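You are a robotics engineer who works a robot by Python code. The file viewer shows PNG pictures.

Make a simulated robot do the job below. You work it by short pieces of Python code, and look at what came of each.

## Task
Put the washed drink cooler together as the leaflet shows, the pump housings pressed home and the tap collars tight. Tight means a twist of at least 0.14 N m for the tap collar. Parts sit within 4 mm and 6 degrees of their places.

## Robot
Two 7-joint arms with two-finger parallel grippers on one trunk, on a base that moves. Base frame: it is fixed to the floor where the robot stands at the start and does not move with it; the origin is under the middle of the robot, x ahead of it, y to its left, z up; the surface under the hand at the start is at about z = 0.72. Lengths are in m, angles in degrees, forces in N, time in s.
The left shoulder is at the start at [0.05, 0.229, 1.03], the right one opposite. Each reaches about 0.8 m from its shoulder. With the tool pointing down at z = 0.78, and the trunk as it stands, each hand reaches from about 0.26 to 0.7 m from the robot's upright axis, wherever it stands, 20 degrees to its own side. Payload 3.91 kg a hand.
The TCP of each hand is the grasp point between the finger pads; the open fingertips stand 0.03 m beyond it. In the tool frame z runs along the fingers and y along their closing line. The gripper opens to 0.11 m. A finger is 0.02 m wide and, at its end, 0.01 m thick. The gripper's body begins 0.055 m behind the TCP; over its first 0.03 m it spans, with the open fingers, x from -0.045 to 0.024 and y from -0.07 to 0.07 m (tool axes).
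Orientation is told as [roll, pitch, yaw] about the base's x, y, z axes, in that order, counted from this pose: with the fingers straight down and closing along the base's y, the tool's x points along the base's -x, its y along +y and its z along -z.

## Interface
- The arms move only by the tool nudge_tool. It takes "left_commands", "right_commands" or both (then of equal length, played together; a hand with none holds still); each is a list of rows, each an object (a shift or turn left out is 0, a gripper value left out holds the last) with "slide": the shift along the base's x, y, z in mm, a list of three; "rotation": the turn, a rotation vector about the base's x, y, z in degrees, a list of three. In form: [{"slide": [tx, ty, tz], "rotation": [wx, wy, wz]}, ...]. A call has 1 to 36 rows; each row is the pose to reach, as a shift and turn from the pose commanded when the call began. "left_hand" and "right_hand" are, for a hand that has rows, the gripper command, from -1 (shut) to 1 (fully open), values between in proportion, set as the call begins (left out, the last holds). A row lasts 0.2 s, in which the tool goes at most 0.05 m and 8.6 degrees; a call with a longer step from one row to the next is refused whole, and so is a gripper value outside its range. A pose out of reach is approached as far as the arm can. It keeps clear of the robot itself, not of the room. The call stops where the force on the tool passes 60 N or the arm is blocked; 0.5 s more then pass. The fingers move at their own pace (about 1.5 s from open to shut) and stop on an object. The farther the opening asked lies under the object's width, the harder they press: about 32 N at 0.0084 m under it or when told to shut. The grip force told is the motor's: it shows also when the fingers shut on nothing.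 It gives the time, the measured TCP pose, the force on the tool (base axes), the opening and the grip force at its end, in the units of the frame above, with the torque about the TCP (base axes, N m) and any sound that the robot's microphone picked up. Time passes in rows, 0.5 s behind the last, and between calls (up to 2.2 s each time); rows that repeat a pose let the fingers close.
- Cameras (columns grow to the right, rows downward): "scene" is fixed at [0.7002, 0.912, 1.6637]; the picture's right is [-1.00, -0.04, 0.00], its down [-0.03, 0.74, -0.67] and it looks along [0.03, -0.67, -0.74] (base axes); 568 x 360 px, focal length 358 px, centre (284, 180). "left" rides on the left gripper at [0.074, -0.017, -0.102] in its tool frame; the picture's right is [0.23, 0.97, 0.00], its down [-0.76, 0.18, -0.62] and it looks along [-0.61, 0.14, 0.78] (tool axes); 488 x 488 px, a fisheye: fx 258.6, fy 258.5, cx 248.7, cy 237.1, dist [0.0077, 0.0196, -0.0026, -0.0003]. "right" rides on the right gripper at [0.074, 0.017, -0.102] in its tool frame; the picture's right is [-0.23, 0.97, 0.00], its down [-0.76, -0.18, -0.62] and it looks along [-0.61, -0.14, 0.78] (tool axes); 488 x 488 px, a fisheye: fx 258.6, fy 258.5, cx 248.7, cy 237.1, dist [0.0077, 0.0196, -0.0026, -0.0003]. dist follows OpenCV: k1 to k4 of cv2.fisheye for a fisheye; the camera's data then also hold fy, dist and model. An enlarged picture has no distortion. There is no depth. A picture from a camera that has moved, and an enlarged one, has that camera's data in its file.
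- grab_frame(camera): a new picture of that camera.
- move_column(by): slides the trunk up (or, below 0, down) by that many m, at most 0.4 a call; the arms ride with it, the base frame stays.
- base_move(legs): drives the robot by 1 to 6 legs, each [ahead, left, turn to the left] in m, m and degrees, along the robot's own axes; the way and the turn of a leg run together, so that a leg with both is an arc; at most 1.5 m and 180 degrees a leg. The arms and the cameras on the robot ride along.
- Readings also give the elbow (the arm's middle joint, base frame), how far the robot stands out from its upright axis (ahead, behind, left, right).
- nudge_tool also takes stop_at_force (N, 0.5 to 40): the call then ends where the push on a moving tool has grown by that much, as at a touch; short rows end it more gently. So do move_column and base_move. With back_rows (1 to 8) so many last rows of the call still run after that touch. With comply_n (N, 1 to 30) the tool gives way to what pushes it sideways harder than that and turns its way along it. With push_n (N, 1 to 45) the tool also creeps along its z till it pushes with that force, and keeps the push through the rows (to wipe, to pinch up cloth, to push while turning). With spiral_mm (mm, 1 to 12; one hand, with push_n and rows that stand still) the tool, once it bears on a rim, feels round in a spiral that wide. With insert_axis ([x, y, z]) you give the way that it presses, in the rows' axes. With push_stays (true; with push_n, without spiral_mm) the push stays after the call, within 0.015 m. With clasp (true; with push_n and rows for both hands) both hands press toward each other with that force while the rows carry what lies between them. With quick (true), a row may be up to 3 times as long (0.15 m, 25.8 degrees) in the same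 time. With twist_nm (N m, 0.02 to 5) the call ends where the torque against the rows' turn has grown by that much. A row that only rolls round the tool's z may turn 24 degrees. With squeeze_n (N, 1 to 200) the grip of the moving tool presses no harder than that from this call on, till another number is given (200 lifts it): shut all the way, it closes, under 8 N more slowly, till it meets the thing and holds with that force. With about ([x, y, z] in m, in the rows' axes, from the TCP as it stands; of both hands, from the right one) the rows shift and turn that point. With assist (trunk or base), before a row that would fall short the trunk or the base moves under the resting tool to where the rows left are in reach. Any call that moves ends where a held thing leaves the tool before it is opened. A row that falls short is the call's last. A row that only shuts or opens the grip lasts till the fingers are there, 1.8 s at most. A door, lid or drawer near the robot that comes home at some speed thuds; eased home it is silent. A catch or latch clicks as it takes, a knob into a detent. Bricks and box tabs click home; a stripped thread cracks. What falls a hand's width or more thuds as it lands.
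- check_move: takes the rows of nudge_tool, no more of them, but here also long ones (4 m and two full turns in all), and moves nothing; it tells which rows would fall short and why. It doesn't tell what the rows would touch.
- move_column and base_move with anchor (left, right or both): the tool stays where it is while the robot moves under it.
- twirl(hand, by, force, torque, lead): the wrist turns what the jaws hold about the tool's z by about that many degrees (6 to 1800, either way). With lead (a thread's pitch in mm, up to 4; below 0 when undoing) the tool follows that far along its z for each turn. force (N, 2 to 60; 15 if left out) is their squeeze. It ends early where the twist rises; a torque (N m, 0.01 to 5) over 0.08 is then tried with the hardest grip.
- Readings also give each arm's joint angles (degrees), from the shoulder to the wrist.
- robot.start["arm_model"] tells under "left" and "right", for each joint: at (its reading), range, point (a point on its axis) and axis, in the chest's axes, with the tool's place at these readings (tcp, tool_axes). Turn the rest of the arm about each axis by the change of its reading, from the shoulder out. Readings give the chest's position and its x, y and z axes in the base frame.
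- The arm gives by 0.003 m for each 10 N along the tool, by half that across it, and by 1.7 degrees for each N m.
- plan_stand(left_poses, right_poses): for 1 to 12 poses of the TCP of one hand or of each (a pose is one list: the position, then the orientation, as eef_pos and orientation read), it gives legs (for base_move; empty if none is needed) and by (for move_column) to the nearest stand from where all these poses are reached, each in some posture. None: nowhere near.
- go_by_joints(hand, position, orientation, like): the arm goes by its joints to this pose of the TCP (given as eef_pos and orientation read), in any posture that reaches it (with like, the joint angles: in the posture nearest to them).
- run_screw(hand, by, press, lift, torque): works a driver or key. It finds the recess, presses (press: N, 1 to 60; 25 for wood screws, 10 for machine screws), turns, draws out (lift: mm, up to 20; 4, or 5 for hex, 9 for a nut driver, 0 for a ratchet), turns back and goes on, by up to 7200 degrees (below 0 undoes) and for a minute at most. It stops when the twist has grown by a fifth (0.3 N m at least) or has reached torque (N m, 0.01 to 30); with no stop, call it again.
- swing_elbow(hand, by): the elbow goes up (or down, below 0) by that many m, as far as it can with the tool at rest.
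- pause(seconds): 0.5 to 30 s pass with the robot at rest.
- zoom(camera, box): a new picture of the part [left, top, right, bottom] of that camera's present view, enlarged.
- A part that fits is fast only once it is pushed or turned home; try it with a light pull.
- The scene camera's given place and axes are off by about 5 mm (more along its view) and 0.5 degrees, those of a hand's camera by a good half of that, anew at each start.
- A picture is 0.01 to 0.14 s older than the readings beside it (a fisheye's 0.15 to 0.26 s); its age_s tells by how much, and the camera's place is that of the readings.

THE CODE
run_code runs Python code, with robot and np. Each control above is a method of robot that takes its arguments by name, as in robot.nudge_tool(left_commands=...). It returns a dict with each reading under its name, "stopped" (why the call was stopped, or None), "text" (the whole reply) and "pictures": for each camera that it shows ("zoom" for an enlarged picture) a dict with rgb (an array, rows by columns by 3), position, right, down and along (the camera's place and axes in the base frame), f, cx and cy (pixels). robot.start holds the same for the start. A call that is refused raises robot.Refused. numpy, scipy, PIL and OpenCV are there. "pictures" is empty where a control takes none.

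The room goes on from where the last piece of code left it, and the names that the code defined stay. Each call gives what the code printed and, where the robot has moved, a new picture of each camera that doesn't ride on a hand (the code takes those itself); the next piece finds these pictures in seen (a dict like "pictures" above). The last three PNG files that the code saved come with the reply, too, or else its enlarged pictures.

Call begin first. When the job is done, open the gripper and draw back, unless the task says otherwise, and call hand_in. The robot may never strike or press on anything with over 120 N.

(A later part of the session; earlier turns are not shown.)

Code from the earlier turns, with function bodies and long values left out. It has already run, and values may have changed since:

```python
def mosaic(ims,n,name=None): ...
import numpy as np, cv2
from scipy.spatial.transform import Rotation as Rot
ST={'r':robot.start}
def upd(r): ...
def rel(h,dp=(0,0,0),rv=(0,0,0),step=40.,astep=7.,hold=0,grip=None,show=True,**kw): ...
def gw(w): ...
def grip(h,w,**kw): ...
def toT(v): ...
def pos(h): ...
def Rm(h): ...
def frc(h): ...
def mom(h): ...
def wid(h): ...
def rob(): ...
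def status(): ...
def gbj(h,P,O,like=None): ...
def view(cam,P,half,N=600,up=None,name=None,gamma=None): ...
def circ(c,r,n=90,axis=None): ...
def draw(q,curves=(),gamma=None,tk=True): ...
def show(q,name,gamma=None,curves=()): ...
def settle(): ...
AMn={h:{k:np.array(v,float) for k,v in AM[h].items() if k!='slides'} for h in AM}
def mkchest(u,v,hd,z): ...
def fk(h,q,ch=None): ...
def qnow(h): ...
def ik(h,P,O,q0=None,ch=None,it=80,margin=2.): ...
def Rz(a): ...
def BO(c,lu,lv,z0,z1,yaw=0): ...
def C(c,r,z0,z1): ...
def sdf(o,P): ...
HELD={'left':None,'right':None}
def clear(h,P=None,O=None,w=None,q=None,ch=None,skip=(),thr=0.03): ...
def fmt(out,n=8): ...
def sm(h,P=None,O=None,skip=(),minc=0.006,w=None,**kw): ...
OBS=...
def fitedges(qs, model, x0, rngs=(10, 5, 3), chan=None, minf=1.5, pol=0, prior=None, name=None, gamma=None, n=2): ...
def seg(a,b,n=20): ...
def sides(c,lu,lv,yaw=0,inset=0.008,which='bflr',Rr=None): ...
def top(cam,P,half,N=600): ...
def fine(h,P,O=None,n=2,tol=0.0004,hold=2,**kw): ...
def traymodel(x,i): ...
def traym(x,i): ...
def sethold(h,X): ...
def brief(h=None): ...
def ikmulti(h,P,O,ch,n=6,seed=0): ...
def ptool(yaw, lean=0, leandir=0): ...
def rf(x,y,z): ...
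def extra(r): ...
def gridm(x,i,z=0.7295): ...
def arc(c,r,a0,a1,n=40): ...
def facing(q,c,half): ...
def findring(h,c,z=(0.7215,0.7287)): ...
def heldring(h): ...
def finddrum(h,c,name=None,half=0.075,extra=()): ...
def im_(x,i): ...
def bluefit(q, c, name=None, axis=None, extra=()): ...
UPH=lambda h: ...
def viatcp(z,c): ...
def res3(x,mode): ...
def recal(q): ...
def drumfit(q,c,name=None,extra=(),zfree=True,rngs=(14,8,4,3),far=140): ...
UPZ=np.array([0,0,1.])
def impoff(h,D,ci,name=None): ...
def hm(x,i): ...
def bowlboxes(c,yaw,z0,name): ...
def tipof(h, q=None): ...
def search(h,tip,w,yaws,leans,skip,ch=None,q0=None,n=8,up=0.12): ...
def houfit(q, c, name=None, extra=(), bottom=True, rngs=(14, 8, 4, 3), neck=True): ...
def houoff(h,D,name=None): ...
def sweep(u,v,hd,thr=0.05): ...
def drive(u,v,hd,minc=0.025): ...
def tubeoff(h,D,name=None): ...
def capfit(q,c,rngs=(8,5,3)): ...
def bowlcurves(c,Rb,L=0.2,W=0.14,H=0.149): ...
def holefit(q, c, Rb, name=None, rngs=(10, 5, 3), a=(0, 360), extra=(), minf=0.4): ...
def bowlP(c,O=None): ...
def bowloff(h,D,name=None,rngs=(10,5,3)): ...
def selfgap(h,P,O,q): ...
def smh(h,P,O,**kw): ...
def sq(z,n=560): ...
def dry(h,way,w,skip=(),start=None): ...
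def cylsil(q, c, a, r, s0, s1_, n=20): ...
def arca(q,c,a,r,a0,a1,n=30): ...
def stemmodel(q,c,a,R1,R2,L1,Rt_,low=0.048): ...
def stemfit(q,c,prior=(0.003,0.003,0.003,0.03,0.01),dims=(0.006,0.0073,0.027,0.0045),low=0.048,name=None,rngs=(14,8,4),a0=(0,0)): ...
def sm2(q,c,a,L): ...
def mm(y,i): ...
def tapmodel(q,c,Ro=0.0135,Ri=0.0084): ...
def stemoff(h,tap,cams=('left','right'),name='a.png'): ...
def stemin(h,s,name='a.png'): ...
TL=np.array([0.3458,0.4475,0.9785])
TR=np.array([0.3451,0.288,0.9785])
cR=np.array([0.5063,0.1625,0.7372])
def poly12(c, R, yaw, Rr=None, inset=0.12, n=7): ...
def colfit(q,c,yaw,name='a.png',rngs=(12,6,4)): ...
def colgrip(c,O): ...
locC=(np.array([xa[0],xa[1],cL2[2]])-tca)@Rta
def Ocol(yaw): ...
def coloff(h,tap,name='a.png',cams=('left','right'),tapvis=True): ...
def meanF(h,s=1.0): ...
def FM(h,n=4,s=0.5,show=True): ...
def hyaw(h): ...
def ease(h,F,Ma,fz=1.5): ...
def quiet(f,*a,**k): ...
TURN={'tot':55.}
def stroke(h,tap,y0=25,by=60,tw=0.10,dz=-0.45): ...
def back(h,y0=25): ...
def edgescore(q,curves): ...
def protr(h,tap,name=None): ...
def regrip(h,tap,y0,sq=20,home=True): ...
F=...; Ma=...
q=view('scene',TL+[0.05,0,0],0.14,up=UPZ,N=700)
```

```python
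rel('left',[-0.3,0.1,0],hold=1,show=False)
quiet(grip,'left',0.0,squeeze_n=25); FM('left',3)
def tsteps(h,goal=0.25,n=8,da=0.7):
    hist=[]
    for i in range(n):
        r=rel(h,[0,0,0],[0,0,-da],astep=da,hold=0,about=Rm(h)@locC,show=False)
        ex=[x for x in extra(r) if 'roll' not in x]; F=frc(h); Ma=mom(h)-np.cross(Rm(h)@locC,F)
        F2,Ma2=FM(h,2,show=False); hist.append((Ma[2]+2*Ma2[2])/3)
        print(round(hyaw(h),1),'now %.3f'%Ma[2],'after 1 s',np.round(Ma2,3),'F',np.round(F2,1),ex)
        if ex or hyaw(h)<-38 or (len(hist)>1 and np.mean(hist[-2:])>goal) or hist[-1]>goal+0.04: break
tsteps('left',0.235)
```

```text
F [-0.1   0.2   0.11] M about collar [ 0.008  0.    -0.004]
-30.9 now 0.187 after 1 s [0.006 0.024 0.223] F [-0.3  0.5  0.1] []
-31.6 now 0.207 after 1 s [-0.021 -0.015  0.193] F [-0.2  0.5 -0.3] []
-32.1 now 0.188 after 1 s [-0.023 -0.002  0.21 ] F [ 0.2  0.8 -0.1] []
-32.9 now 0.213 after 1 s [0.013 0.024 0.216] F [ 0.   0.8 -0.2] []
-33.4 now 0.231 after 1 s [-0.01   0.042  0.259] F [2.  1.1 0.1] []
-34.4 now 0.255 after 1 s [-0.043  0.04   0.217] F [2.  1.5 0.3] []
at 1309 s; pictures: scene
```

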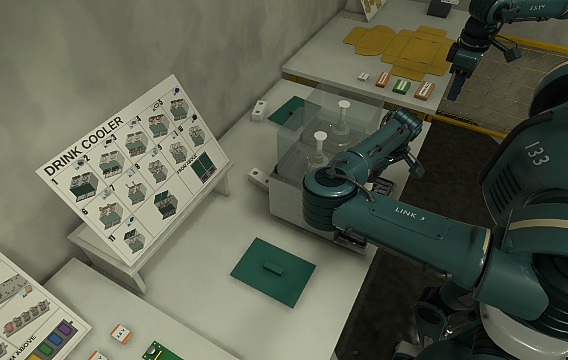

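```python
quiet(grip,'left',0.047); HELD['left']=None
settle(); protr('left',TL,'a.png')
rel('left',[0,0,0],[0,0,25],astep=6,hold=1,about=Rm('left')@locC,stop_at_force=4)
rel('left',[-3,0,45],step=8,hold=1,stop_at_force=4)
OBS['collarL']=C(TL,0.02,0.967,0.984)
sm('left',[0.33,0.47,1.16],ptool(-15,15),step=25)
locC_L=locC.copy()
print(AMn['right']['range'].T)
for (bu,bv,hd) in [(0,0.08,15),(0,0.08,0),(0,0.0,15),(0,0.0,30),(0,0.08,30),(0,-0.05,45)]:
    ch=mkchest(bu,bv,hd,1.24)
    O=Rz(90)@ptool(0,15); P=colgrip(cR,O)
    for q0 in ([60,25,-90,85,-65,60,160],[60,25,-90,85,-65,60,-160],[60,25,-90,85,115,-60,0]):
        q,e=ik('right',P,O,q0,ch,it=200)
        print(bu,bv,hd,np.round(q),round(e,4),fmt(clear('right',P,O,0.052,q,ch,skip=('colR','table'),thr=0.04),3))
print('tap')
ch=mkchest(-0.03,0.158,5,1.27)
for yaw in (35,-25):
    O=Rz(yaw)@ptool(0,15); P=TR+[0,0,0.003]-0.0215*O[:,2]
    for q0 in ([80,0,-90,90,-65,95,100],[80,0,-90,90,115,-95,-80]):
        q,e=ik('right',P,O,q0,ch,it=200); print(yaw,np.round(q),round(e,4),fmt(clear('right',P,O,0.048,q,ch,skip=('bowlRtap','stemR'),thr=0.04),3))
```

```text
fit [0.3453 0.4483] n 64 med px 0.30
fit [  0.9834 -34.8193] n 65 med px 0.62
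  collar top z 0.9834 yaw vs hand 0.0  tap-hand mm [0.05 0.18 0.14] tap [0.3453 0.4483]
L [0.3408 0.4485 1.0007] [  0.2 -15.4  -9.8] F [-0.4  0.3 -0.5] M [ 0.03 -0.01 -0.04] w 0.0472 g 0.2 |  left roll: [270.0, -100.0]
L [0.3371 0.4485 1.0444] [  0.1 -15.4  -9.9] F [ 0.3 -0.1  0.5] M [-0.02  0.02 -0.01] w 0.0472 g 0.0 |  left roll: [270.0, -90.0]
L [0.3299 0.4712 1.1605] [  3.8 -14.8 -15.3] F [-0.5  0.1  0.6] M [-0.01  0.02  0.01] w 0.0472 g 0.0 |  left roll: [260.0, -80.0]
[[ -66.  -23. -147.    2. -164. -115. -172.]
 [ 170.  147.  147.  144.  164.  115.  172.]]
0 0.08 15 [  62.   15. -103.   58.  -96.   46.  150.] 0.0 body-cooler 24, fing-cooler 37
0 0.08 15 [  83.    6. -145.   74.  -97.   18. -170.] 0.051 body-cooler 24, fing-cooler 37
0 0.08 15 [  62.   15. -101.   58.   83.  -47.  -30.] 0.0 body-cooler 24, fing-cooler 37
0 0.08 0 [  59.  -13. -100.   25.  -88.   52.  127.] 0.0001 body-cooler 24, fing-cooler 37
0 0.08 0 [  79.   -7. -139.   68. -104.   22. -170.] 0.124 body-cooler 24, fing-cooler 37
0 0.08 0 [ 59. -13. -99.  25.  91. -52. -53.] 0.0001 body-cooler 24, fing-cooler 37
0 0.0 15 [  61.   -2. -101.   37.  -91.   49.  144.] 0.0 body-cooler 24, fing-cooler 37
0 0.0 15 [  83.   -4. -145.   63.  -88.   19. -170.] 0.0717 body-cooler 24, fing-cooler 37
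0 0.0 15 [  61.   -2. -100.   37.   88.  -49.  -36.] 0.0001 body-cooler 24, fing-cooler 37
0 0.0 30 [  63.   23. -104.   64.  -99.   43.  165.] 0.0 body-cooler 24, fing-cooler 37
0 0.0 30 [  78.   20. -131.   73. -102.   27. -170.] 0.0571 body-cooler 24, fing-cooler 37
0 0.0 30 [  62.   23. -103.   64.   80.  -44.  -15.] 0.0 body-cooler 24, fing-cooler 37
0 0.08 30 [  62.   37. -104.   77. -104.   41.  166.] 0.0 body-cooler 24, fing-cooler 37
0 0.08 30 [  84.   25. -145.   82.  -99.   17. -170.] 0.0208 body-cooler 24, fing-cooler 37
0 0.08 30 [  61.   37. -103.   77.   76.  -42.  -15.] 0.0001 body-cooler 24, fing-cooler 37
0 -0.05 45 [  44.   36.  -73.   72. -119.   54.  170.] 0.0001 body-cooler 24, fing-cooler 37
0 -0.05 45 [  81.   27. -140.   75.  -90.   21. -170.] 0.0112 body-cooler 24, fing-cooler 37
0 -0.05 45 [  62.   37. -103.   72.   76.  -40.   -3.] 0.0001 body-cooler 24, fing-cooler 37
tap
35 [ 139.  -21. -145.  114.   16.    0.  170.] 0.0787 body-bowlRf 13, fing-bowlRf 20, body-bowlRr 25
35 [  91.    2. -106.  100.   73.  -69.   73.] 0.0 body-bowlRf 13, fing-bowlRf 20, body-bowlRr 25
-25 [  86.   -7. -102.   89. -105.   88.  -51.] 0.0001 body-bowlRf 19, fing-bowlRf 24, body-bowlRl 27
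-25 [ 130.  -21. -143.  117.   56.  -22. -170.] 0.1261 body-bowlRf 19, fing-bowlRf 24, body-bowlRl 27
at 1315 s; pictures: scene, a.png
```

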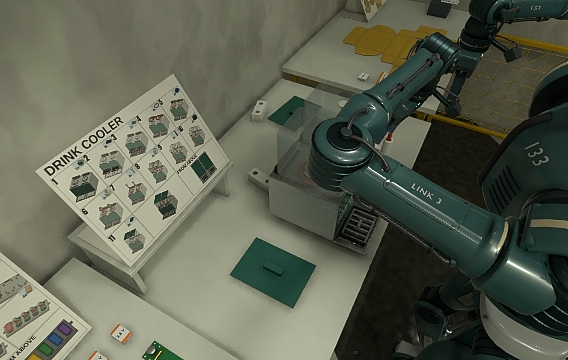

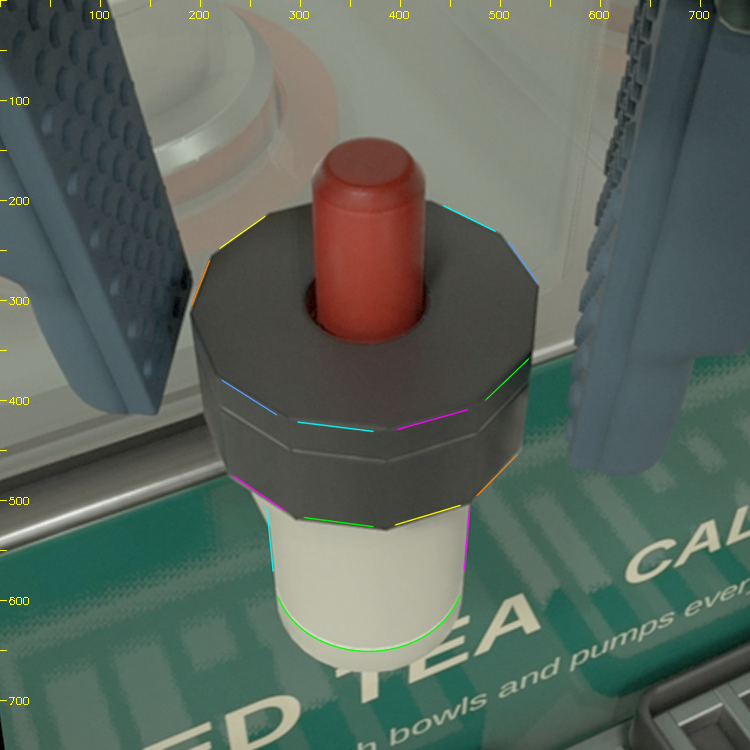

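```python
hd=rob()[2]
way=[(rf(0.46,0.05,1.16),ptool(hd-10,8)),(rf(0.40,0.30,1.16),ptool(hd))]
dry('left',way,0.047)
for P,O in way: sm('left',P,O,step=30,grip=gw(0.03))
drive(-0.02,0.0,10); status()
Pr=rf(0.46,-0.24,1.10); Or=ptool(rob()[2]+20)
q,e=ik('right',Pr,Or,[75,35,-75,105,100,-90,30],it=200); print(np.round(q),e)
q0=qnow('right')
for t in np.linspace(0,1,11):
    qq=q0+t*(q-q0); p,R_,pts,_=fk('right',qq); print(np.round(p,2),np.round(pts[3],2),np.round(R_[:,2],2),fmt(clear('right',p,R_,0.03,qq,thr=0.12),2))
```

```text
[0.435 0.589 1.16 ] q [ 95.  23. -81.  97.  88. -99.  64.] err 0.0000 elbow [0.34 0.88 1.29] | clear
[0.396 0.844 1.16 ] q [  93.   66.  -77.  113.   97. -104.   48.] err 0.0000 elbow [0.21 1.06 1.28] | clear
L [0.4353 0.5882 1.1603] [  2.4  -7.4 -15.2] F [-0.9 -0.1 -1.4] M [-0.01  0.05  0.03] w 0.03 g 0.1 |  left roll: [230.0, -110.0]
L [0.395  0.8437 1.1585] [ 0.  -0.3 -4.6] F [-0.1  0.2 -0.4] M [ 0.01 -0.02 -0.04] w 0.03 g 0.0 |  left roll: [220.0, -120.0]
robot [-0.0236  0.0017  9.8   ] None []
L [0.3204 0.367  1.1586] [-0.2 -0.1 10.2] F [1.4 0.3 0.9] M [-0.01  0.    0.02] w 0.03 g 0.0 |  
R [ 0.3083 -0.2476  1.1731] [-0.3  0.1  9.5] F [-0.2  1.6  0. ] M [-0.01 -0.02  0.02] w 0.025 g 0.1 |  
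robot [-0.0236  0.0017  9.8   ] chest z 1.2715 travel [-0.492, 0.011] t 1325.6
left q [89.3, 66.5, -74.4, 114.0, 95.8, -103.5, 48.7] elbow [0.0767 0.5311 1.2789]
right q [-22.8, 101.1, 41.2, 136.8, -69.9, 94.7, -126.1] elbow [ 0.1569 -0.5077  1.3322]
[ 83.  51. -77. 103.  87. -98.  31.] 2.9613987180877017e-05
[ 0.31 -0.25  1.17] [ 0.16 -0.51  1.33] [-0. -0. -1.] clear
[ 0.31 -0.18  1.19] [ 0.14 -0.51  1.31] [-0.06  0.49 -0.87] clear
[ 0.34 -0.14  1.25] [ 0.14 -0.52  1.28] [ 0.    0.86 -0.51] clear
[ 0.39 -0.13  1.31] [ 0.14 -0.52  1.26] [ 0.18  0.98 -0.09] clear
[ 0.45 -0.16  1.36] [ 0.15 -0.51  1.23] [0.44 0.87 0.22] clear
[ 0.52 -0.19  1.35] [ 0.17 -0.5   1.21] [0.7  0.66 0.28] clear
[ 0.58 -0.2   1.3 ] [ 0.2  -0.49  1.2 ] [0.87 0.48 0.09] clear
[ 0.6  -0.19  1.23] [ 0.23 -0.47  1.2 ] [ 0.89  0.38 -0.25] clear
[ 0.58 -0.17  1.16] [ 0.26 -0.45  1.2 ] [ 0.71  0.33 -0.62] clear
[ 0.53 -0.15  1.11] [ 0.29 -0.43  1.22] [ 0.38  0.22 -0.9 ] clear
[ 0.47 -0.16  1.1 ] [ 0.31 -0.41  1.25] [ 0. -0. -1.] clear
at 1326 s; pictures: scene
```

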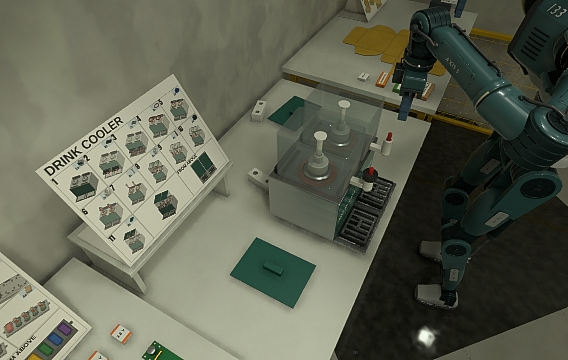

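```python
gbj('right',Pr,Or,like=q); status()
drive(-0.005,0.08,15)
O7=Rz(90)@ptool(0,15)
way=[([0.50,0.03,1.10],Rz(70)@ptool(0,15)),([0.505,0.10,0.96],O7),([0.506,0.138,0.83],O7)]
dry('right',way,0.055)
```

```text
R [ 0.4709 -0.1569  1.1004] [ 0.1 -0.3 29.8] F [0.1 0.6 0.3] M [ 0.02 -0.    0.04] w 0.025 g 0.1 |  
L [0.3189 0.365  1.159 ] [ 0.  -0.2 10.3] F [ 0.  -0.5  0.1] M [ 0.01  0.02 -0.03] w 0.03 g 0.0 |  
R [ 0.4709 -0.1569  1.1004] [ 0.1 -0.3 29.8] F [0.1 0.6 0.3] M [ 0.02 -0.    0.04] w 0.025 g 0.1 |  
robot [-0.0236  0.0018  9.8   ] chest z 1.273 travel [-0.492, 0.011] t 1330.5
left q [88.5, 66.3, -73.5, 114.0, 95.6, -103.9, 48.7] elbow [0.0764 0.5317 1.2753]
right q [-47.9, 143.7, 34.4, 103.1, 120.4, -59.7, 21.8] elbow [ 0.291  -0.3537  1.4306]
robot [-0.0053  0.0756 15.3   ] None []
[0.5  0.03 1.1 ] q [-54. 140.  44. 106. 114. -49.  -6.] err 0.0000 elbow [ 0.35 -0.26  1.41] | clear
[0.505 0.1   0.96 ] q [-64. 145.  38. 106. 111. -32. -24.] err 0.0732 elbow [ 0.38 -0.23  1.37] | clear
[0.506 0.138 0.83 ] q [-64. 145.  28. 111. 104. -19. -19.] err 0.1850 elbow [ 0.38 -0.23  1.37] | clear
at 1333 s; pictures: scene
```

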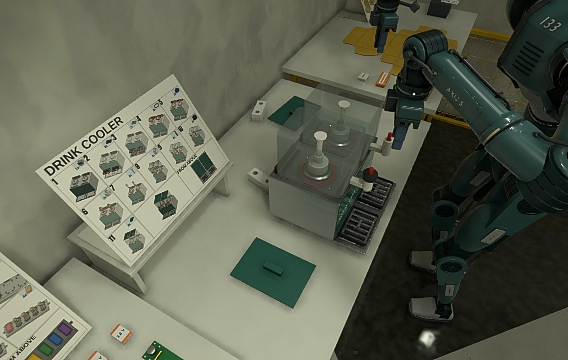

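```python
r=upd(robot.swing_elbow(hand='right',by=-0.2)); print(extra(r)); status()
dry('right',way,0.055)
```

```text
['right hand out of reach, approached as far as the arm can: row 1']
L [0.3041 0.4732 1.1595] [ 0.  -0.2 15.6] F [ 0.7 -1.2  0.2] M [0. 0. 0.] w 0.03 g 0.1 |  right hand out of reach, approached as far as the arm can: row 1
R [ 0.5023 -0.0327  1.0998] [-0.  -0.1 35.1] F [0.6 0.4 0. ] M [-0.02  0.   -0.01] w 0.025 g 0.0 |  right hand out of reach, approached as far as the arm can: row 1
robot [-0.0053  0.0756 15.3   ] chest z 1.2732 travel [-0.492, 0.011] t 1333.7
left q [88.5, 66.3, -73.5, 114.0, 95.6, -103.9, 48.7] elbow [0.0512 0.6191 1.2755]
right q [-64.7, 132.1, 59.8, 103.2, 104.1, -75.9, 29.1] elbow [ 0.3553 -0.2882  1.3584]
[0.5  0.03 1.1 ] q [-64. 134.  58. 106. 105. -59.  -2.] err 0.0000 elbow [ 0.36 -0.28  1.36] | clear
[0.505 0.1   0.96 ] q [-64. 145.  37. 106. 112. -32. -24.] err 0.0735 elbow [ 0.38 -0.23  1.37] | clear
[0.506 0.138 0.83 ] q [-64. 145.  28. 111. 104. -19. -20.] err 0.1852 elbow [ 0.38 -0.23  1.37] | clear
at 1334 s; pictures: scene
```

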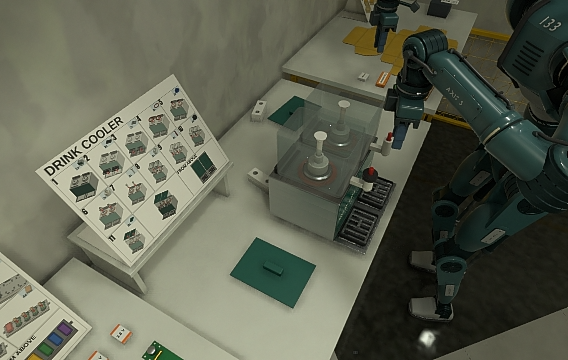

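```python
hd=rob()[2]
Pa=rf(0.38,-0.42,1.13); Oa=ptool(hd)
st_=dry('right',[(rf(0.45,-0.33,1.12),ptool(hd+10)),(Pa,Oa)],0.03)
qa_=st_[2]
for q0 in ([60,80,-50,110,90,-95,20],[80,70,-75,110,90,-95,20]):
    qb_,e=ik('right',Pa,Oa,q0,it=200); print(np.round(qb_),e)
    dev=[np.linalg.norm(fk('right',qa_+t*(qb_-qa_))[0]-Pa) for t in np.linspace(0,1,11)]; print(np.round(dev,2))
```

```text
[ 0.516 -0.124  1.12 ] q [-59. 120.  57. 102. 103. -82.  26.] err 0.0000 elbow [ 0.31 -0.34  1.35] | clear
[ 0.472 -0.229  1.13 ] q [-50.  98.  55. 109.  97. -93.  25.] err 0.0000 elbow [ 0.23 -0.41  1.3 ] | clear
[  62.   81.  -50.  109.   90. -103.   26.] 1.6212793359080972e-05
[0.   0.02 0.03 0.04 0.04 0.04 0.04 0.03 0.02 0.01 0.  ]
[ 82.  83. -73. 109.  92. -99.  26.] 1.4687990077440745e-06
[0.   0.02 0.03 0.04 0.04 0.04 0.04 0.03 0.02 0.01 0.  ]
at 1334 s; pictures: none, as the robot has not moved
```

```python
sm('right',rf(0.45,-0.33,1.12),ptool(hd+10),step=30); sm('right',Pa,Oa,step=30); print(qnow('right'))
gbj('right',Pa,Oa,like=qb_); status()
dry('right',way,0.055)
```

```text
R [ 0.5131 -0.1238  1.1202] [ 0.2 -0.4 25.6] F [-0.4  0.2  0.1] M [ 0.03 -0.01  0.  ] w 0.025 g 0.1 |  right roll: [160.0, -200.0]
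R [ 0.4727 -0.2295  1.1294] [ 0.1  0.2 15.2] F [-0.  -0.4  0.5] M [-0.01  0.03  0.  ] w 0.025 g 0.1 |  right roll: [140.0, -190.0]
[-35.5 100.6  38.  108.9  98.9 -89.2  25.1]
R [ 0.472  -0.2299  1.1303] [ 0.   0.1 15.4] F [-0.2 -0.3 -0.1] M [0.02 0.01 0.  ] w 0.025 g 0.1 |  
L [0.3047 0.4737 1.1594] [ 0.  -0.2 15.6] F [-0.1 -0.5  0.7] M [-0.01 -0.02  0.  ] w 0.03 g 0.0 |  
R [ 0.472  -0.2299  1.1303] [ 0.   0.1 15.4] F [-0.2 -0.3 -0.1] M [0.02 0.01 0.  ] w 0.025 g 0.1 |  
robot [-0.0053  0.0756 15.3   ] chest z 1.2827 travel [-0.492, 0.011] t 1340.9
left q [83.9, 66.3, -70.0, 114.5, 93.7, -104.0, 48.7] elbow [0.0491 0.6169 1.2719]
right q [64.1, 82.2, -55.0, 109.4, 90.0, -100.0, 25.8] elbow [ 0.2362 -0.4124  1.2691]
[0.5  0.03 1.1 ] q [ 67.  46. -61. 106.  78. -91.  -1.] err 0.0000 elbow [ 0.36 -0.28  1.2 ] | clear
[0.505 0.1   0.96 ] q [ 59.  33. -70.  89.  70. -77. -24.] err 0.0000 elbow [ 0.37 -0.22  1.15] | clear
[0.506 0.138 0.83 ] q [ 51.  20. -75.  66.  64. -63. -32.] err 0.0000 elbow [ 0.35 -0.15  1.1 ] | clear
at 1341 s; pictures: scene
```

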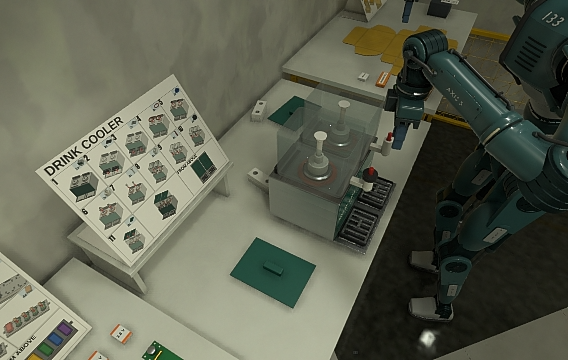

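```python
for P,O in way:
    sm('right',P,O,step=20,grip=gw(0.055),stop_at_force=8) if P[2]<1 else sm('right',P,O,step=25,grip=gw(0.055))
    print('elbow',toT(ST['r']['right_elbow']),fmt(clear('right',q=qnow('right'),thr=0.06),4))
settle()
qb=view('right',cR,0.05,up=UPZ,N=800)
best=max((edgescore(qb,poly12(cR+[du,dv,0],0.0199,y)),du,dv,y) for du in np.arange(-0.003,0.0031,0.001) for dv in np.arange(-0.003,0.0031,0.001) for y in range(-15,15,3)); print(best)
x=colfit(qb,cR+[best[1],best[2],0],best[3],rngs=(8,5,4))
```

```text
R [0.5005 0.0318 1.1008] [  0.2 -15.   69.9] F [-0.9  0.1  0.2] M [-0.02  0.01  0.04] w 0.0544 g 0.1 |  right roll: [180.0, -170.0]
elbow [ 0.363  -0.2776  1.2045] clear
R [0.5052 0.0992 0.9594] [ -0.  -15.3  89.9] F [-0.6  0.4  0.3] M [-0.01  0.02  0.04] w 0.0544 g 0.0 |  right roll: [250.0, -150.0]
elbow [ 0.3639 -0.219   1.1404] clear
R [0.506  0.1372 0.8287] [ -0.2 -14.8  90. ] F [ 0.8 -0.6 -0.4] M [ 0.    0.   -0.02] w 0.0544 g 0.1 |  right roll: [240.0, -140.0]
elbow [ 0.3505 -0.1549  1.0958] body-cooler 43, fing-cooler 56, body-bowlRr 57
(np.float64(2.6882330945508883), np.float64(0.001), np.float64(0.001), -12)
fit [  0.5071   0.1634 -13.183    0.0198   0.0071] n 124 med px 0.50
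at 1357 s; pictures: scene, a.png
```

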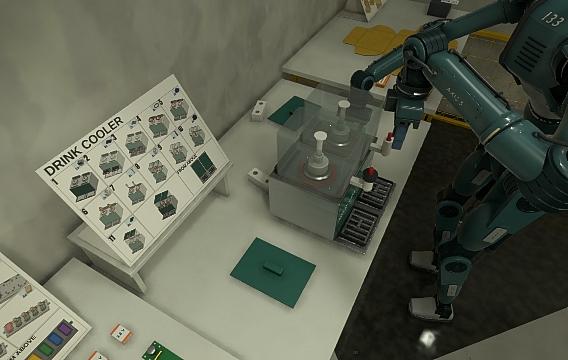

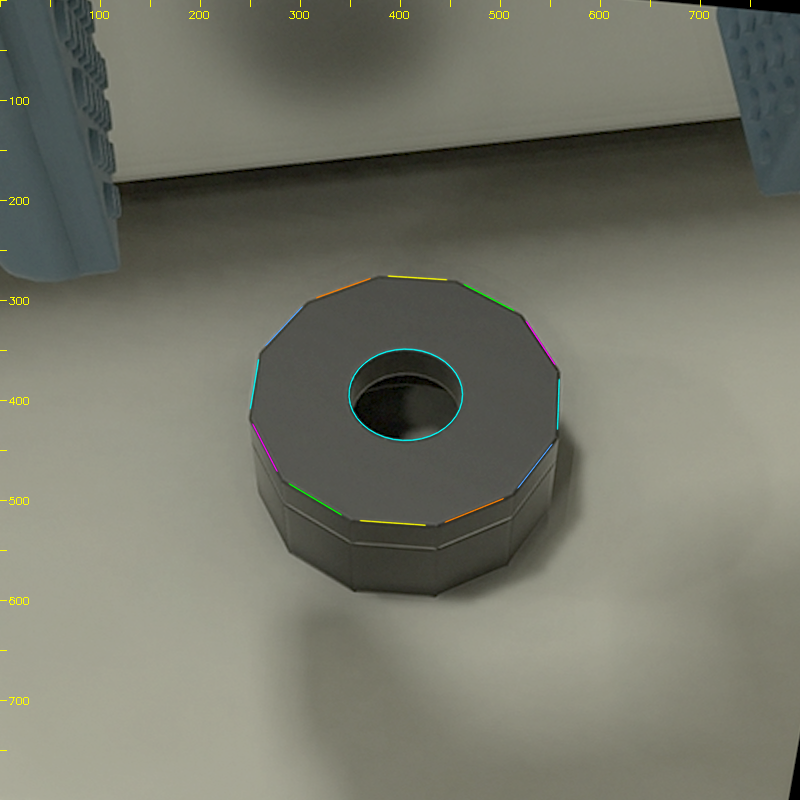

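```python
h='right'
cR2=np.array([x[0],x[1],cR[2]]); yR=x[2]
O7=Rz(90+yR)@ptool(0,15)
tip,tc,Rt=tipof(h)
Pg=colgrip(cR2,O7); print(Pg,fmt(clear(h,Pg,O7,0.052,skip=('colR',),thr=0.04)))
d=(Pg+[0,0,0.022]-tc)*1000; rv=Rot.from_matrix(O7@Rt.T).as_rotvec(degrees=True)
rel(h,d,rv,step=8,astep=2,hold=2,stop_at_force=4,grip=gw(0.052))
settle(); qb=view(h,cR2,0.045,up=UPZ,N=800); x=colfit(qb,cR2,yR,'b.png'); tip,tc,Rt=tipof(h)
cR2=np.array([x[0],x[1],cR[2]]); O7=Rz(90+x[2])@ptool(0,15)
d=(colgrip(cR2,O7)-tc)*1000; rv=Rot.from_matrix(O7@Rt.T).as_rotvec(degrees=True); print(d,rv)
assert np.abs(d[:2]).max()<3 and np.abs(rv).max()<3 and not ST['r'].get('stopped')
rel(h,d,rv,step=3,hold=2,stop_at_force=3)
grip(h,0.044)
grip(h,0.0,squeeze_n=20)
settle(); qa=view(h,cR2,0.04,up=UPZ,N=700); xa=colfit(qa,cR2,x[2],None); _,tca,Rta=tipof(h)
locC=(np.array([xa[0],xa[1],cR2[2]])-tca)@Rta; locU=UPZ@Rta
print('collar top in tool',locC,'up in tool',locU)
rel(h,[0,-4,25],step=4,hold=2,stop_at_force=4)
settle(); _,tc,Rt=tipof(h); c=tc+Rt@locC
qb=view(h,c,0.04,up=UPZ,N=700)
mosaic([draw(qa,poly12([xa[0],xa[1],cR2[2]],xa[3],xa[2]),0.6),draw(qb,poly12(c,xa[3],xa[2],Rt@Rta.T),0.6)],2,'a.png')
```

```text
[0.5057 0.1575 0.7549] fing-table 2, body-cooler 20, fing-cooler 28
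R [0.5047 0.1565 0.7765] [ -0.  -14.7  76.7] F [ 0.5  0.4 -0.6] M [0.01 0.   0.01] w 0.052 g 0.0 |  right roll: [220.0, -150.0]
fit [  0.5068   0.1634 -13.1223   0.0199   0.0071] n 124 med px 0.27
[  0.4548  -0.6623 -22.2628] [ 0.1228 -0.0825  0.1983]
R [0.5036 0.1568 0.754 ] [ -0.1 -15.   77. ] F [0.  0.  0.4] M [-0.03  0.01  0.01] w 0.052 g 0.0 |  right roll: [230.0, -150.0]
R [0.5051 0.1563 0.7556] [ -0.1 -15.   77. ] F [-0.6 -0.2  0.3] M [ 0.01 -0.02  0.03] w 0.0439 g 0.0 |  right roll: [230.0, -150.0]
R [0.5041 0.1563 0.756 ] [ -0.2 -15.   77. ] F [ 0.2  0.2 -0.3] M [-0.04  0.    0.  ] w 0.0385 g 17.9 |  right roll: [230.0, -150.0]
fit [  0.5055   0.1623 -13.252    0.0198   0.007 ] n 118 med px 0.49
collar top in tool [-0.0007 -0.      0.0192] up in tool [-0.2584 -0.0024 -0.966 ]
R [0.505  0.1526 0.7806] [ -0.2 -15.   77. ] F [ 0.4 -0.1  0.4] M [ 0.   -0.01  0.02] w 0.0382 g 17.8 |  right roll: [220.0, -150.0]
at 1367 s; pictures: scene, b.png, a.png
```

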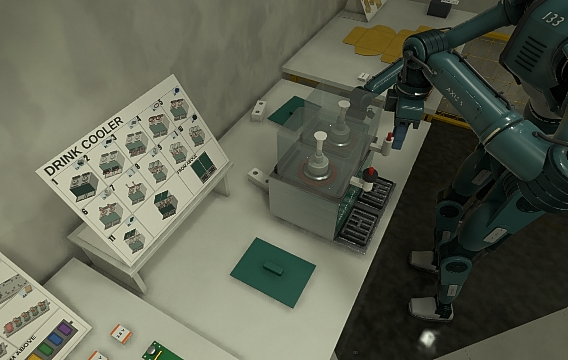

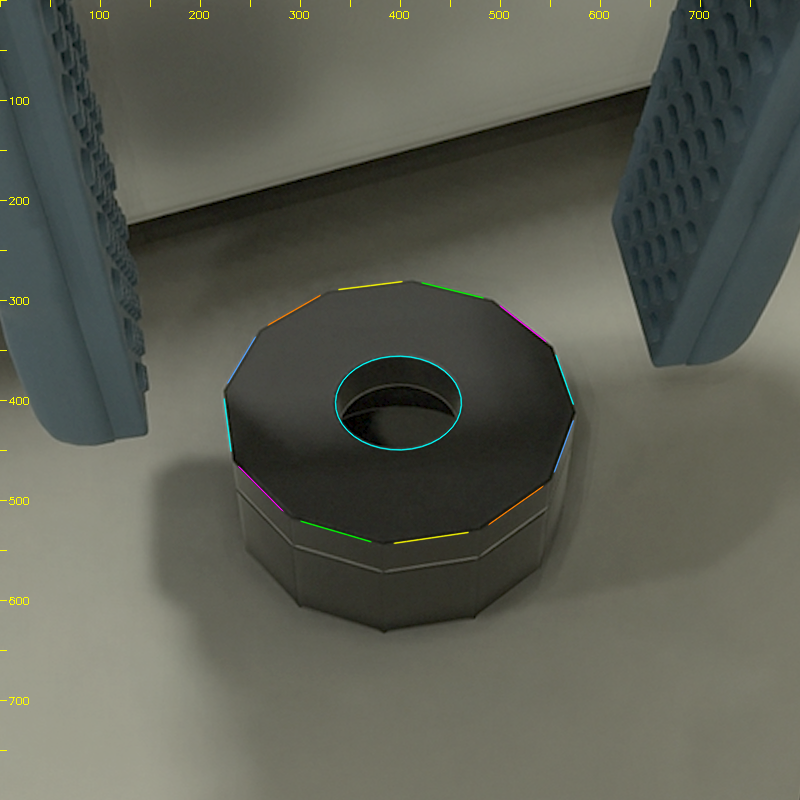

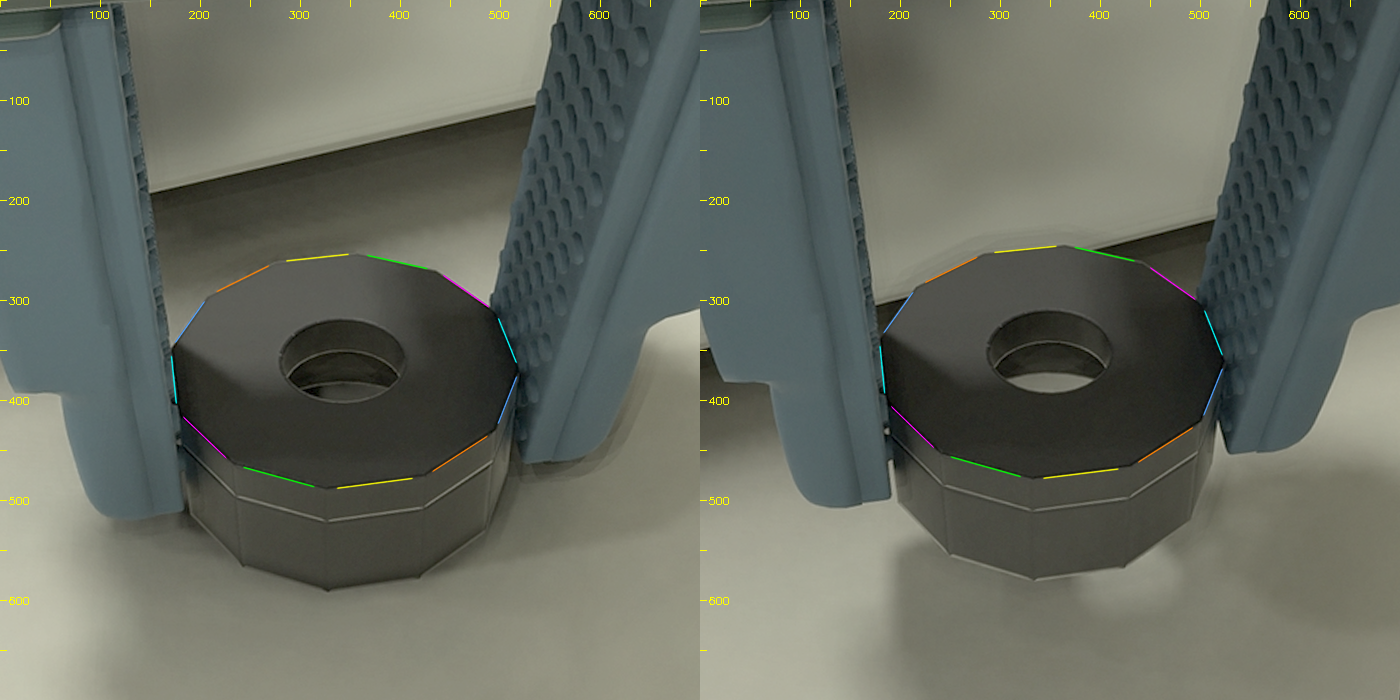

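```python
locC[1]=0
OBS.pop('colR',None)
Pn,Rn=pos(h),Rm(h)
sethold(h,np.vstack([circ(Pn+Rn@locC-[0,0,dz],0.02,16) for dz in (0,0.008,0.016)]))
sm(h,[0.50,0.10,0.96],O7,step=20,stop_at_force=8)
sm(h,[0.44,0.06,1.16],Rz(60)@ptool(0,15),step=25)
drive(-0.03,0.158,5); status()
O8=Ocol(32); P8=TR+[0,0,0.023+0.012+0.016]-O8@locC
way=[([0.34,0.24,1.16],Ocol(35)),(P8+[0,0,0.06],O8),(P8,O8)]
dry(h,way,0.039)
for P,O in way: sm(h,P,O,step=20)
settle(); status()
d,mono=coloff(h,TR,cams=('right','left'))
```

```text
near: body-cooler 28
R [0.5015 0.0972 0.9609] [ -0.2 -15.   77. ] F [0.6 0.1 0.6] M [-0.   -0.01  0.  ] w 0.0382 g 18.2 |  right roll: [220.0, -170.0]
R [0.4383 0.0617 1.1584] [  0.3 -15.1  60. ] F [ 0.4 -0.   0.3] M [-0.01 -0.02 -0.01] w 0.0382 g 18.1 |  right roll: [150.0, -190.0]
robot [-0.0271  0.1608  4.9   ] None []
L [0.3447 0.4939 1.1589] [ 0.  -0.2  5.1] F [0.1 0.  0.8] M [0.01 0.02 0.01] w 0.03 g 0.2 |  
R [0.4034 0.0649 1.1585] [  0.3 -15.2  49.6] F [-0.   0.1  0.5] M [-0.03  0.04  0.02] w 0.0382 g 18.0 |  
robot [-0.0271  0.1608  4.9   ] chest z 1.2819 travel [-0.502, 0.001] t 1379.9
left q [84.0, 66.2, -70.0, 114.5, 93.8, -104.1, 48.7] elbow [0.1217 0.6817 1.2743]
right q [71.5, 40.8, -56.2, 117.5, 80.3, -101.4, 24.7] elbow [ 0.2893 -0.2333  1.2159]
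[0.34 0.24 1.16] q [  78.    7.  -67.  110.   71. -108.   63.] err 0.0000 elbow [ 0.34 -0.06  1.22] | clear
[0.34  0.285 1.108] q [  74.    1.  -74.  102.   63. -102.   66.] err 0.0000 elbow [ 0.34 -0.03  1.2 ] | fing-bowlRf 26, held-bowlRf 29
[0.34  0.285 1.048] q [ 69.   2. -80. 101.  57. -96.  65.] err 0.0000 elbow [ 0.33 -0.03  1.17] | held-stemR 17, fing-stemR 21, fing-bowlRf 23, held-bowlRf 29, held-bowlRtap 35
R [0.3411 0.2381 1.1601] [ -0.1 -15.3  35.1] F [-0.2  0.  -0.1] M [ 0.    0.02 -0.01] w 0.0382 g 18.0 |  right roll: [110.0, -240.0]
   near: fing-bowlRf 26, held-bowlRf 29
R [0.341  0.2874 1.1092] [ -0.1 -14.5  32.2] F [-0.4  0.4  0.1] M [-0.04 -0.04  0.01] w 0.0382 g 17.6 |  right roll: [110.0, -240.0]
   near: held-stemR 17, fing-stemR 21, fing-bowlRf 23, held-bowlRf 29
R [0.341  0.2833 1.0459] [ -0.2 -15.   31.7] F [ 0.1 -0.2  0. ] M [-0.01  0.    0.03] w 0.0382 g 17.6 |  right roll: [120.0, -250.0]
L [0.3447 0.4941 1.1587] [-0.  -0.2  5. ] F [-0.3  0.6  0.3] M [-0.01 -0.02 -0.01] w 0.03 g 0.2 |  
R [0.3411 0.2832 1.0464] [ -0.2 -15.   31.7] F [ 0.3 -0.1 -0.2] M [0.01 0.04 0.  ] w 0.0382 g 17.2 |  
robot [-0.0271  0.1608  4.9   ] chest z 1.2791 travel [-0.502, 0.001] t 1385.5
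left q [84.3, 66.1, -69.8, 114.3, 94.0, -104.4, 48.8] elbow [0.1213 0.6811 1.2727]
right q [77.0, 3.6, -87.1, 101.6, 63.5, -89.5, 69.6] elbow [ 0.3414 -0.0396  1.2126]
fit [0.3456 0.2883] n 128 med px 0.22
fit [0.3465 0.2875] n 84 med px 0.86
  collar vs tool [-0.06  0.12  0.  ]
fit [0.3451 0.2898] n 124 med px 0.27
fit [0.3461 0.2889] n 64 med px 1.17
per view [-1.05  0.59] stereo move [-0.9319  0.7487] mono [-0.8737  0.7724] collar top z 1.0282293213045395
at 1386 s; pictures: scene, a.png
```

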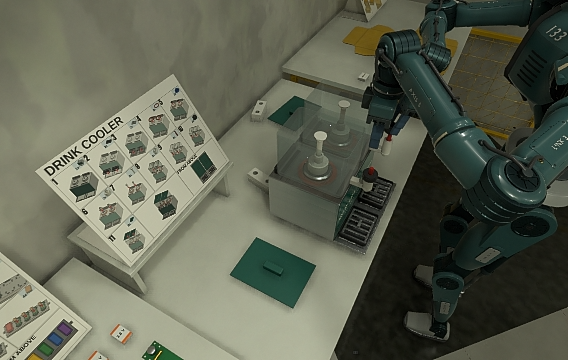

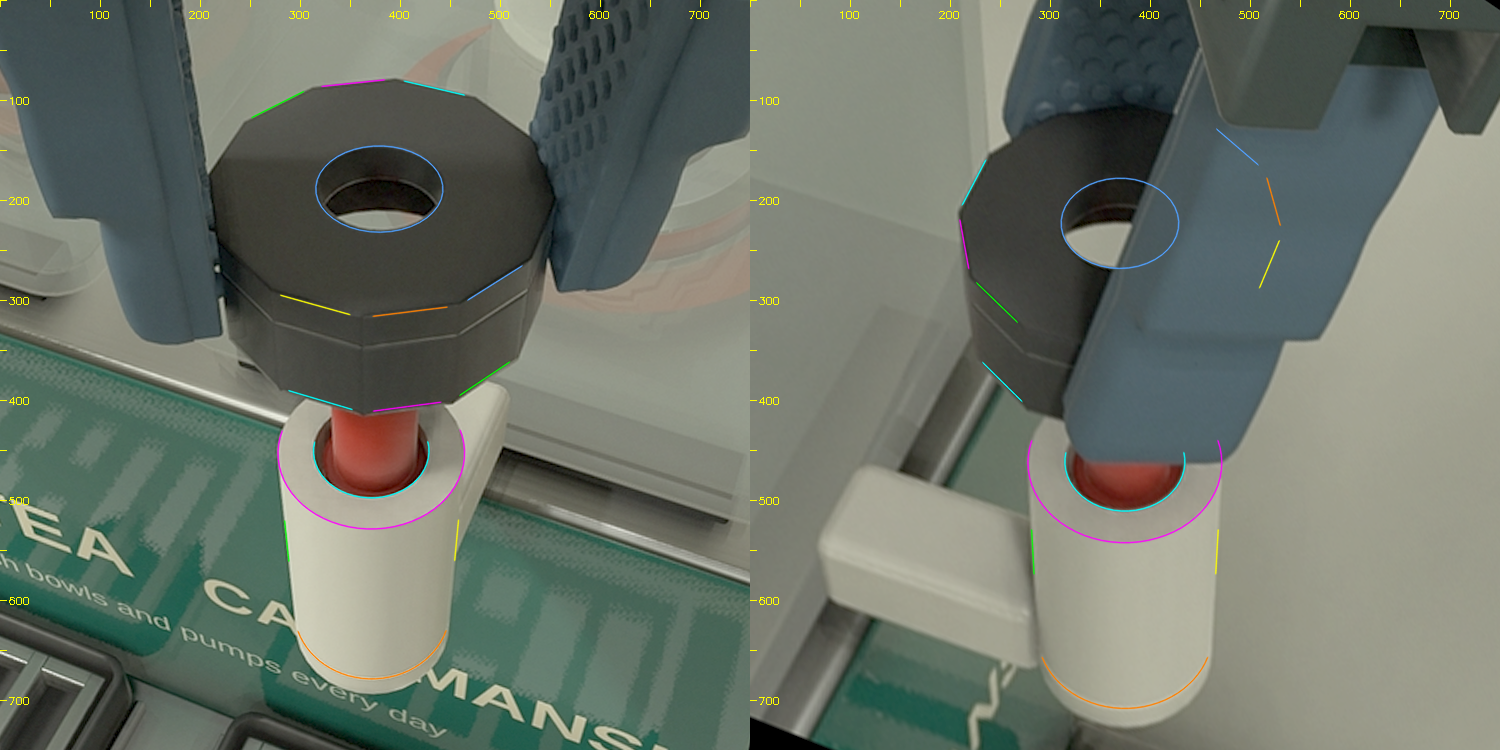

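```python
TR=np.array([0.3456,0.2883,0.9785])
rel(h,[d[0],d[1],-10],step=3,hold=1,show=False)
rel(h,[0,0,-19],step=1.5,hold=2,stop_at_force=2.5)
assert not ST['r'].get('stopped')
settle(); d,mono=coloff(h,TR,cams=('right','left'),tapvis=False,name='b.png')
m=(d+mono)/2; assert np.abs(m).max()<1.2
rel(h,[m[0],m[1],-1],step=1,hold=1,show=False)
rel(h,[0,0,-13],step=0.6,hold=2,stop_at_force=2.2)
FM(h,3); settle(); protr(h,TR,'a.png')
```

```text
R [0.3382 0.2849 1.0174] [ -0.2 -15.   31.7] F [-0.1  0.  -0.2] M [ 0.01 -0.02  0.  ] w 0.0382 g 17.9 |  right roll: [140.0, -250.0]
fit [0.3446 0.2883] n 48 med px 0.08
fit [0.3445 0.2887] n 80 med px 0.72
  collar vs tool [ 0.25 -0.2   0.  ]
fit [0.3449 0.2901] n 46 med px 0.15
fit [0.3446 0.2897] n 54 med px 0.82
per view [ 0.38 -0.48] stereo move [ 0.587  -0.1798] mono [ 0.0962 -0.3739] collar top z 0.9993120659335165
R [0.3402 0.2844 1.0081] [ -0.2 -15.   31.7] F [-0.1 -0.4  0.6] M [ 0.01  0.   -0.01] w 0.0382 g 17.4 | STOP stopped in row 16 (right hand): touch right roll: [140.0, -250.0]
  F [-0.21 -0.16 -0.44] M about collar [ 0.031 -0.008 -0.027]
fit [0.3454 0.2888] n 53 med px 0.05
fit [ 0.99   31.6455] n 59 med px 0.70
  collar top z 0.9900 yaw vs hand -0.0  tap-hand mm [ 0.01 -0.07  0.13] tap [0.3454 0.2888]
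at 1397 s; pictures: scene, b.png, a.png
```

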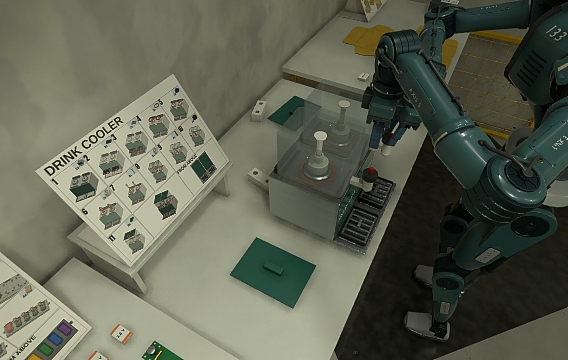

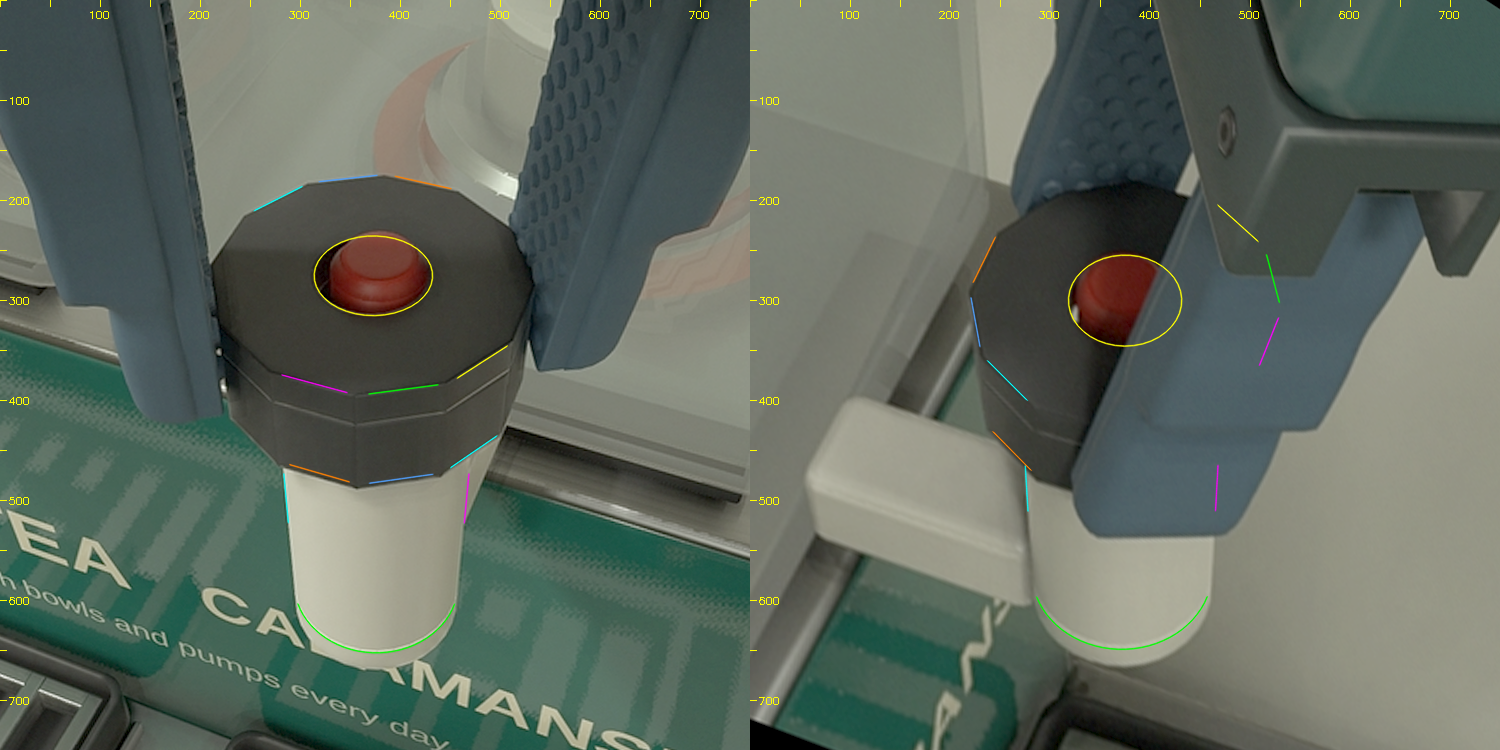

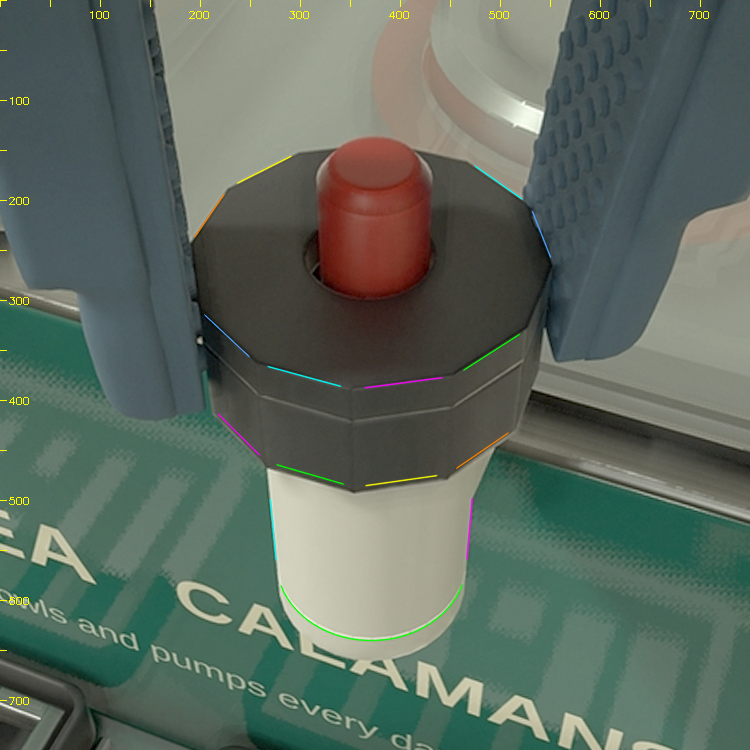

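```python
rel(h,[0,0,-0.8],hold=1,show=False); F,Ma=FM(h,2)
if F[2]<1: rel(h,[0,0,-0.5],hold=1,show=False); F,Ma=FM(h,2)
rel(h,[0,0,-0.15],[0,0,-25],astep=3,hold=2,about=Rm(h)@locC,twist_nm=0.12); F,Ma=FM(h,2); ease(h,F,Ma,2.0)
rel(h,[0,0,-0.2],[0,0,-35],astep=4,hold=2,about=Rm(h)@locC,twist_nm=0.12); F,Ma=FM(h,2)
assert not ST['r'].get('stopped')
TURN['tot']=60.
back(h,32)
for i in range(5):
    stp,F,Ma=stroke(h,TR,dz=-0.35)
    if stp or Ma[2]>0.07: break
    back(h,32)
```

```text
F [ 0.09 -0.54  2.76] M about collar [ 0.019 -0.01   0.003]
R [0.338  0.2869 1.0073] [ -0.2 -15.1   6.9] F [-0.7 -0.9  0. ] M [-0.01 -0.    0.01] w 0.0382 g 17.5 |  right roll: [100.0, -270.0]
  F [ 0.27 -0.57 -0.05] M about collar [-0.021  0.023  0.023]
R [0.3388 0.2904 1.0077] [ -0.2 -15.1 -28. ] F [-1.5  0.6  3.6] M [-0.02  0.05  0.05] w 0.0382 g 17.8 |  right roll: [60.0, -300.0]
  F [0.07 0.66 2.96] M about collar [-0.024  0.045  0.027]
top z 0.9895 tap [0.3438 0.2869] off [-0.3 -0.8  1.7] dyaw 0.3 yaw 31.9 w 0.0384 F [ 0.   0.2 -0.1] M [0.03 0.   0.01]
   eased back 1.4 [ 0.4 -0.7  0.1] [-0.   -0.01 -0.05]
   turned 59.7 total 120 F [-0.1 -0.1 -0. ] M [ 0.013 -0.001 -0.022] None []
top z 0.9891 tap [0.3441 0.2889] off [-0.5 -0.5  0.3] dyaw 0.5 yaw 32.5 w 0.0383 F [-0.  -0.1  0.3] M [-0.03  0.02  0.  ]
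   turned 60.0 total 180 F [-0.2 -0.1 -0. ] M [ 0.024 -0.011  0.001] None []
top z 0.9883 tap [0.3446 0.2874] off [ 0.2 -1.3  0.1] dyaw 0.6 yaw 33.0 w 0.038 F [ 1.6  0.4 -0.3] M [0.02 0.01 0.02]
   turned 59.7 total 239 F [-0.  -0.1 -0. ] M [ 0.013  0.008 -0.029] None []
top z 0.9885 tap [0.3437 0.2862] off [-0.3 -0.6  0.3] dyaw -0.7 yaw 32.3 w 0.0385 F [-0.4 -0.1 -0.2] M [ 0.01 -0.03  0.03]
   eased back 2.1 [ 0.9 -1.  -0.1] [ 0.03 -0.   -0.06]
   turned 59.9 total 299 F [-0.2 -0.3 -0. ] M [ 0.005 -0.012 -0.011] None []
top z 0.9880 tap [0.3441 0.289 ] off [-0.4 -0.7 -0.1] dyaw 0.4 yaw 32.7 w 0.0382 F [-0.1  0.1 -0.2] M [-0.    0.02  0.02]
   turned 59.9 total 359 F [-0.3 -0.2 -0. ] M [ 0.025 -0.004  0.002] None []
at 1466 s; pictures: scene, a.png
```

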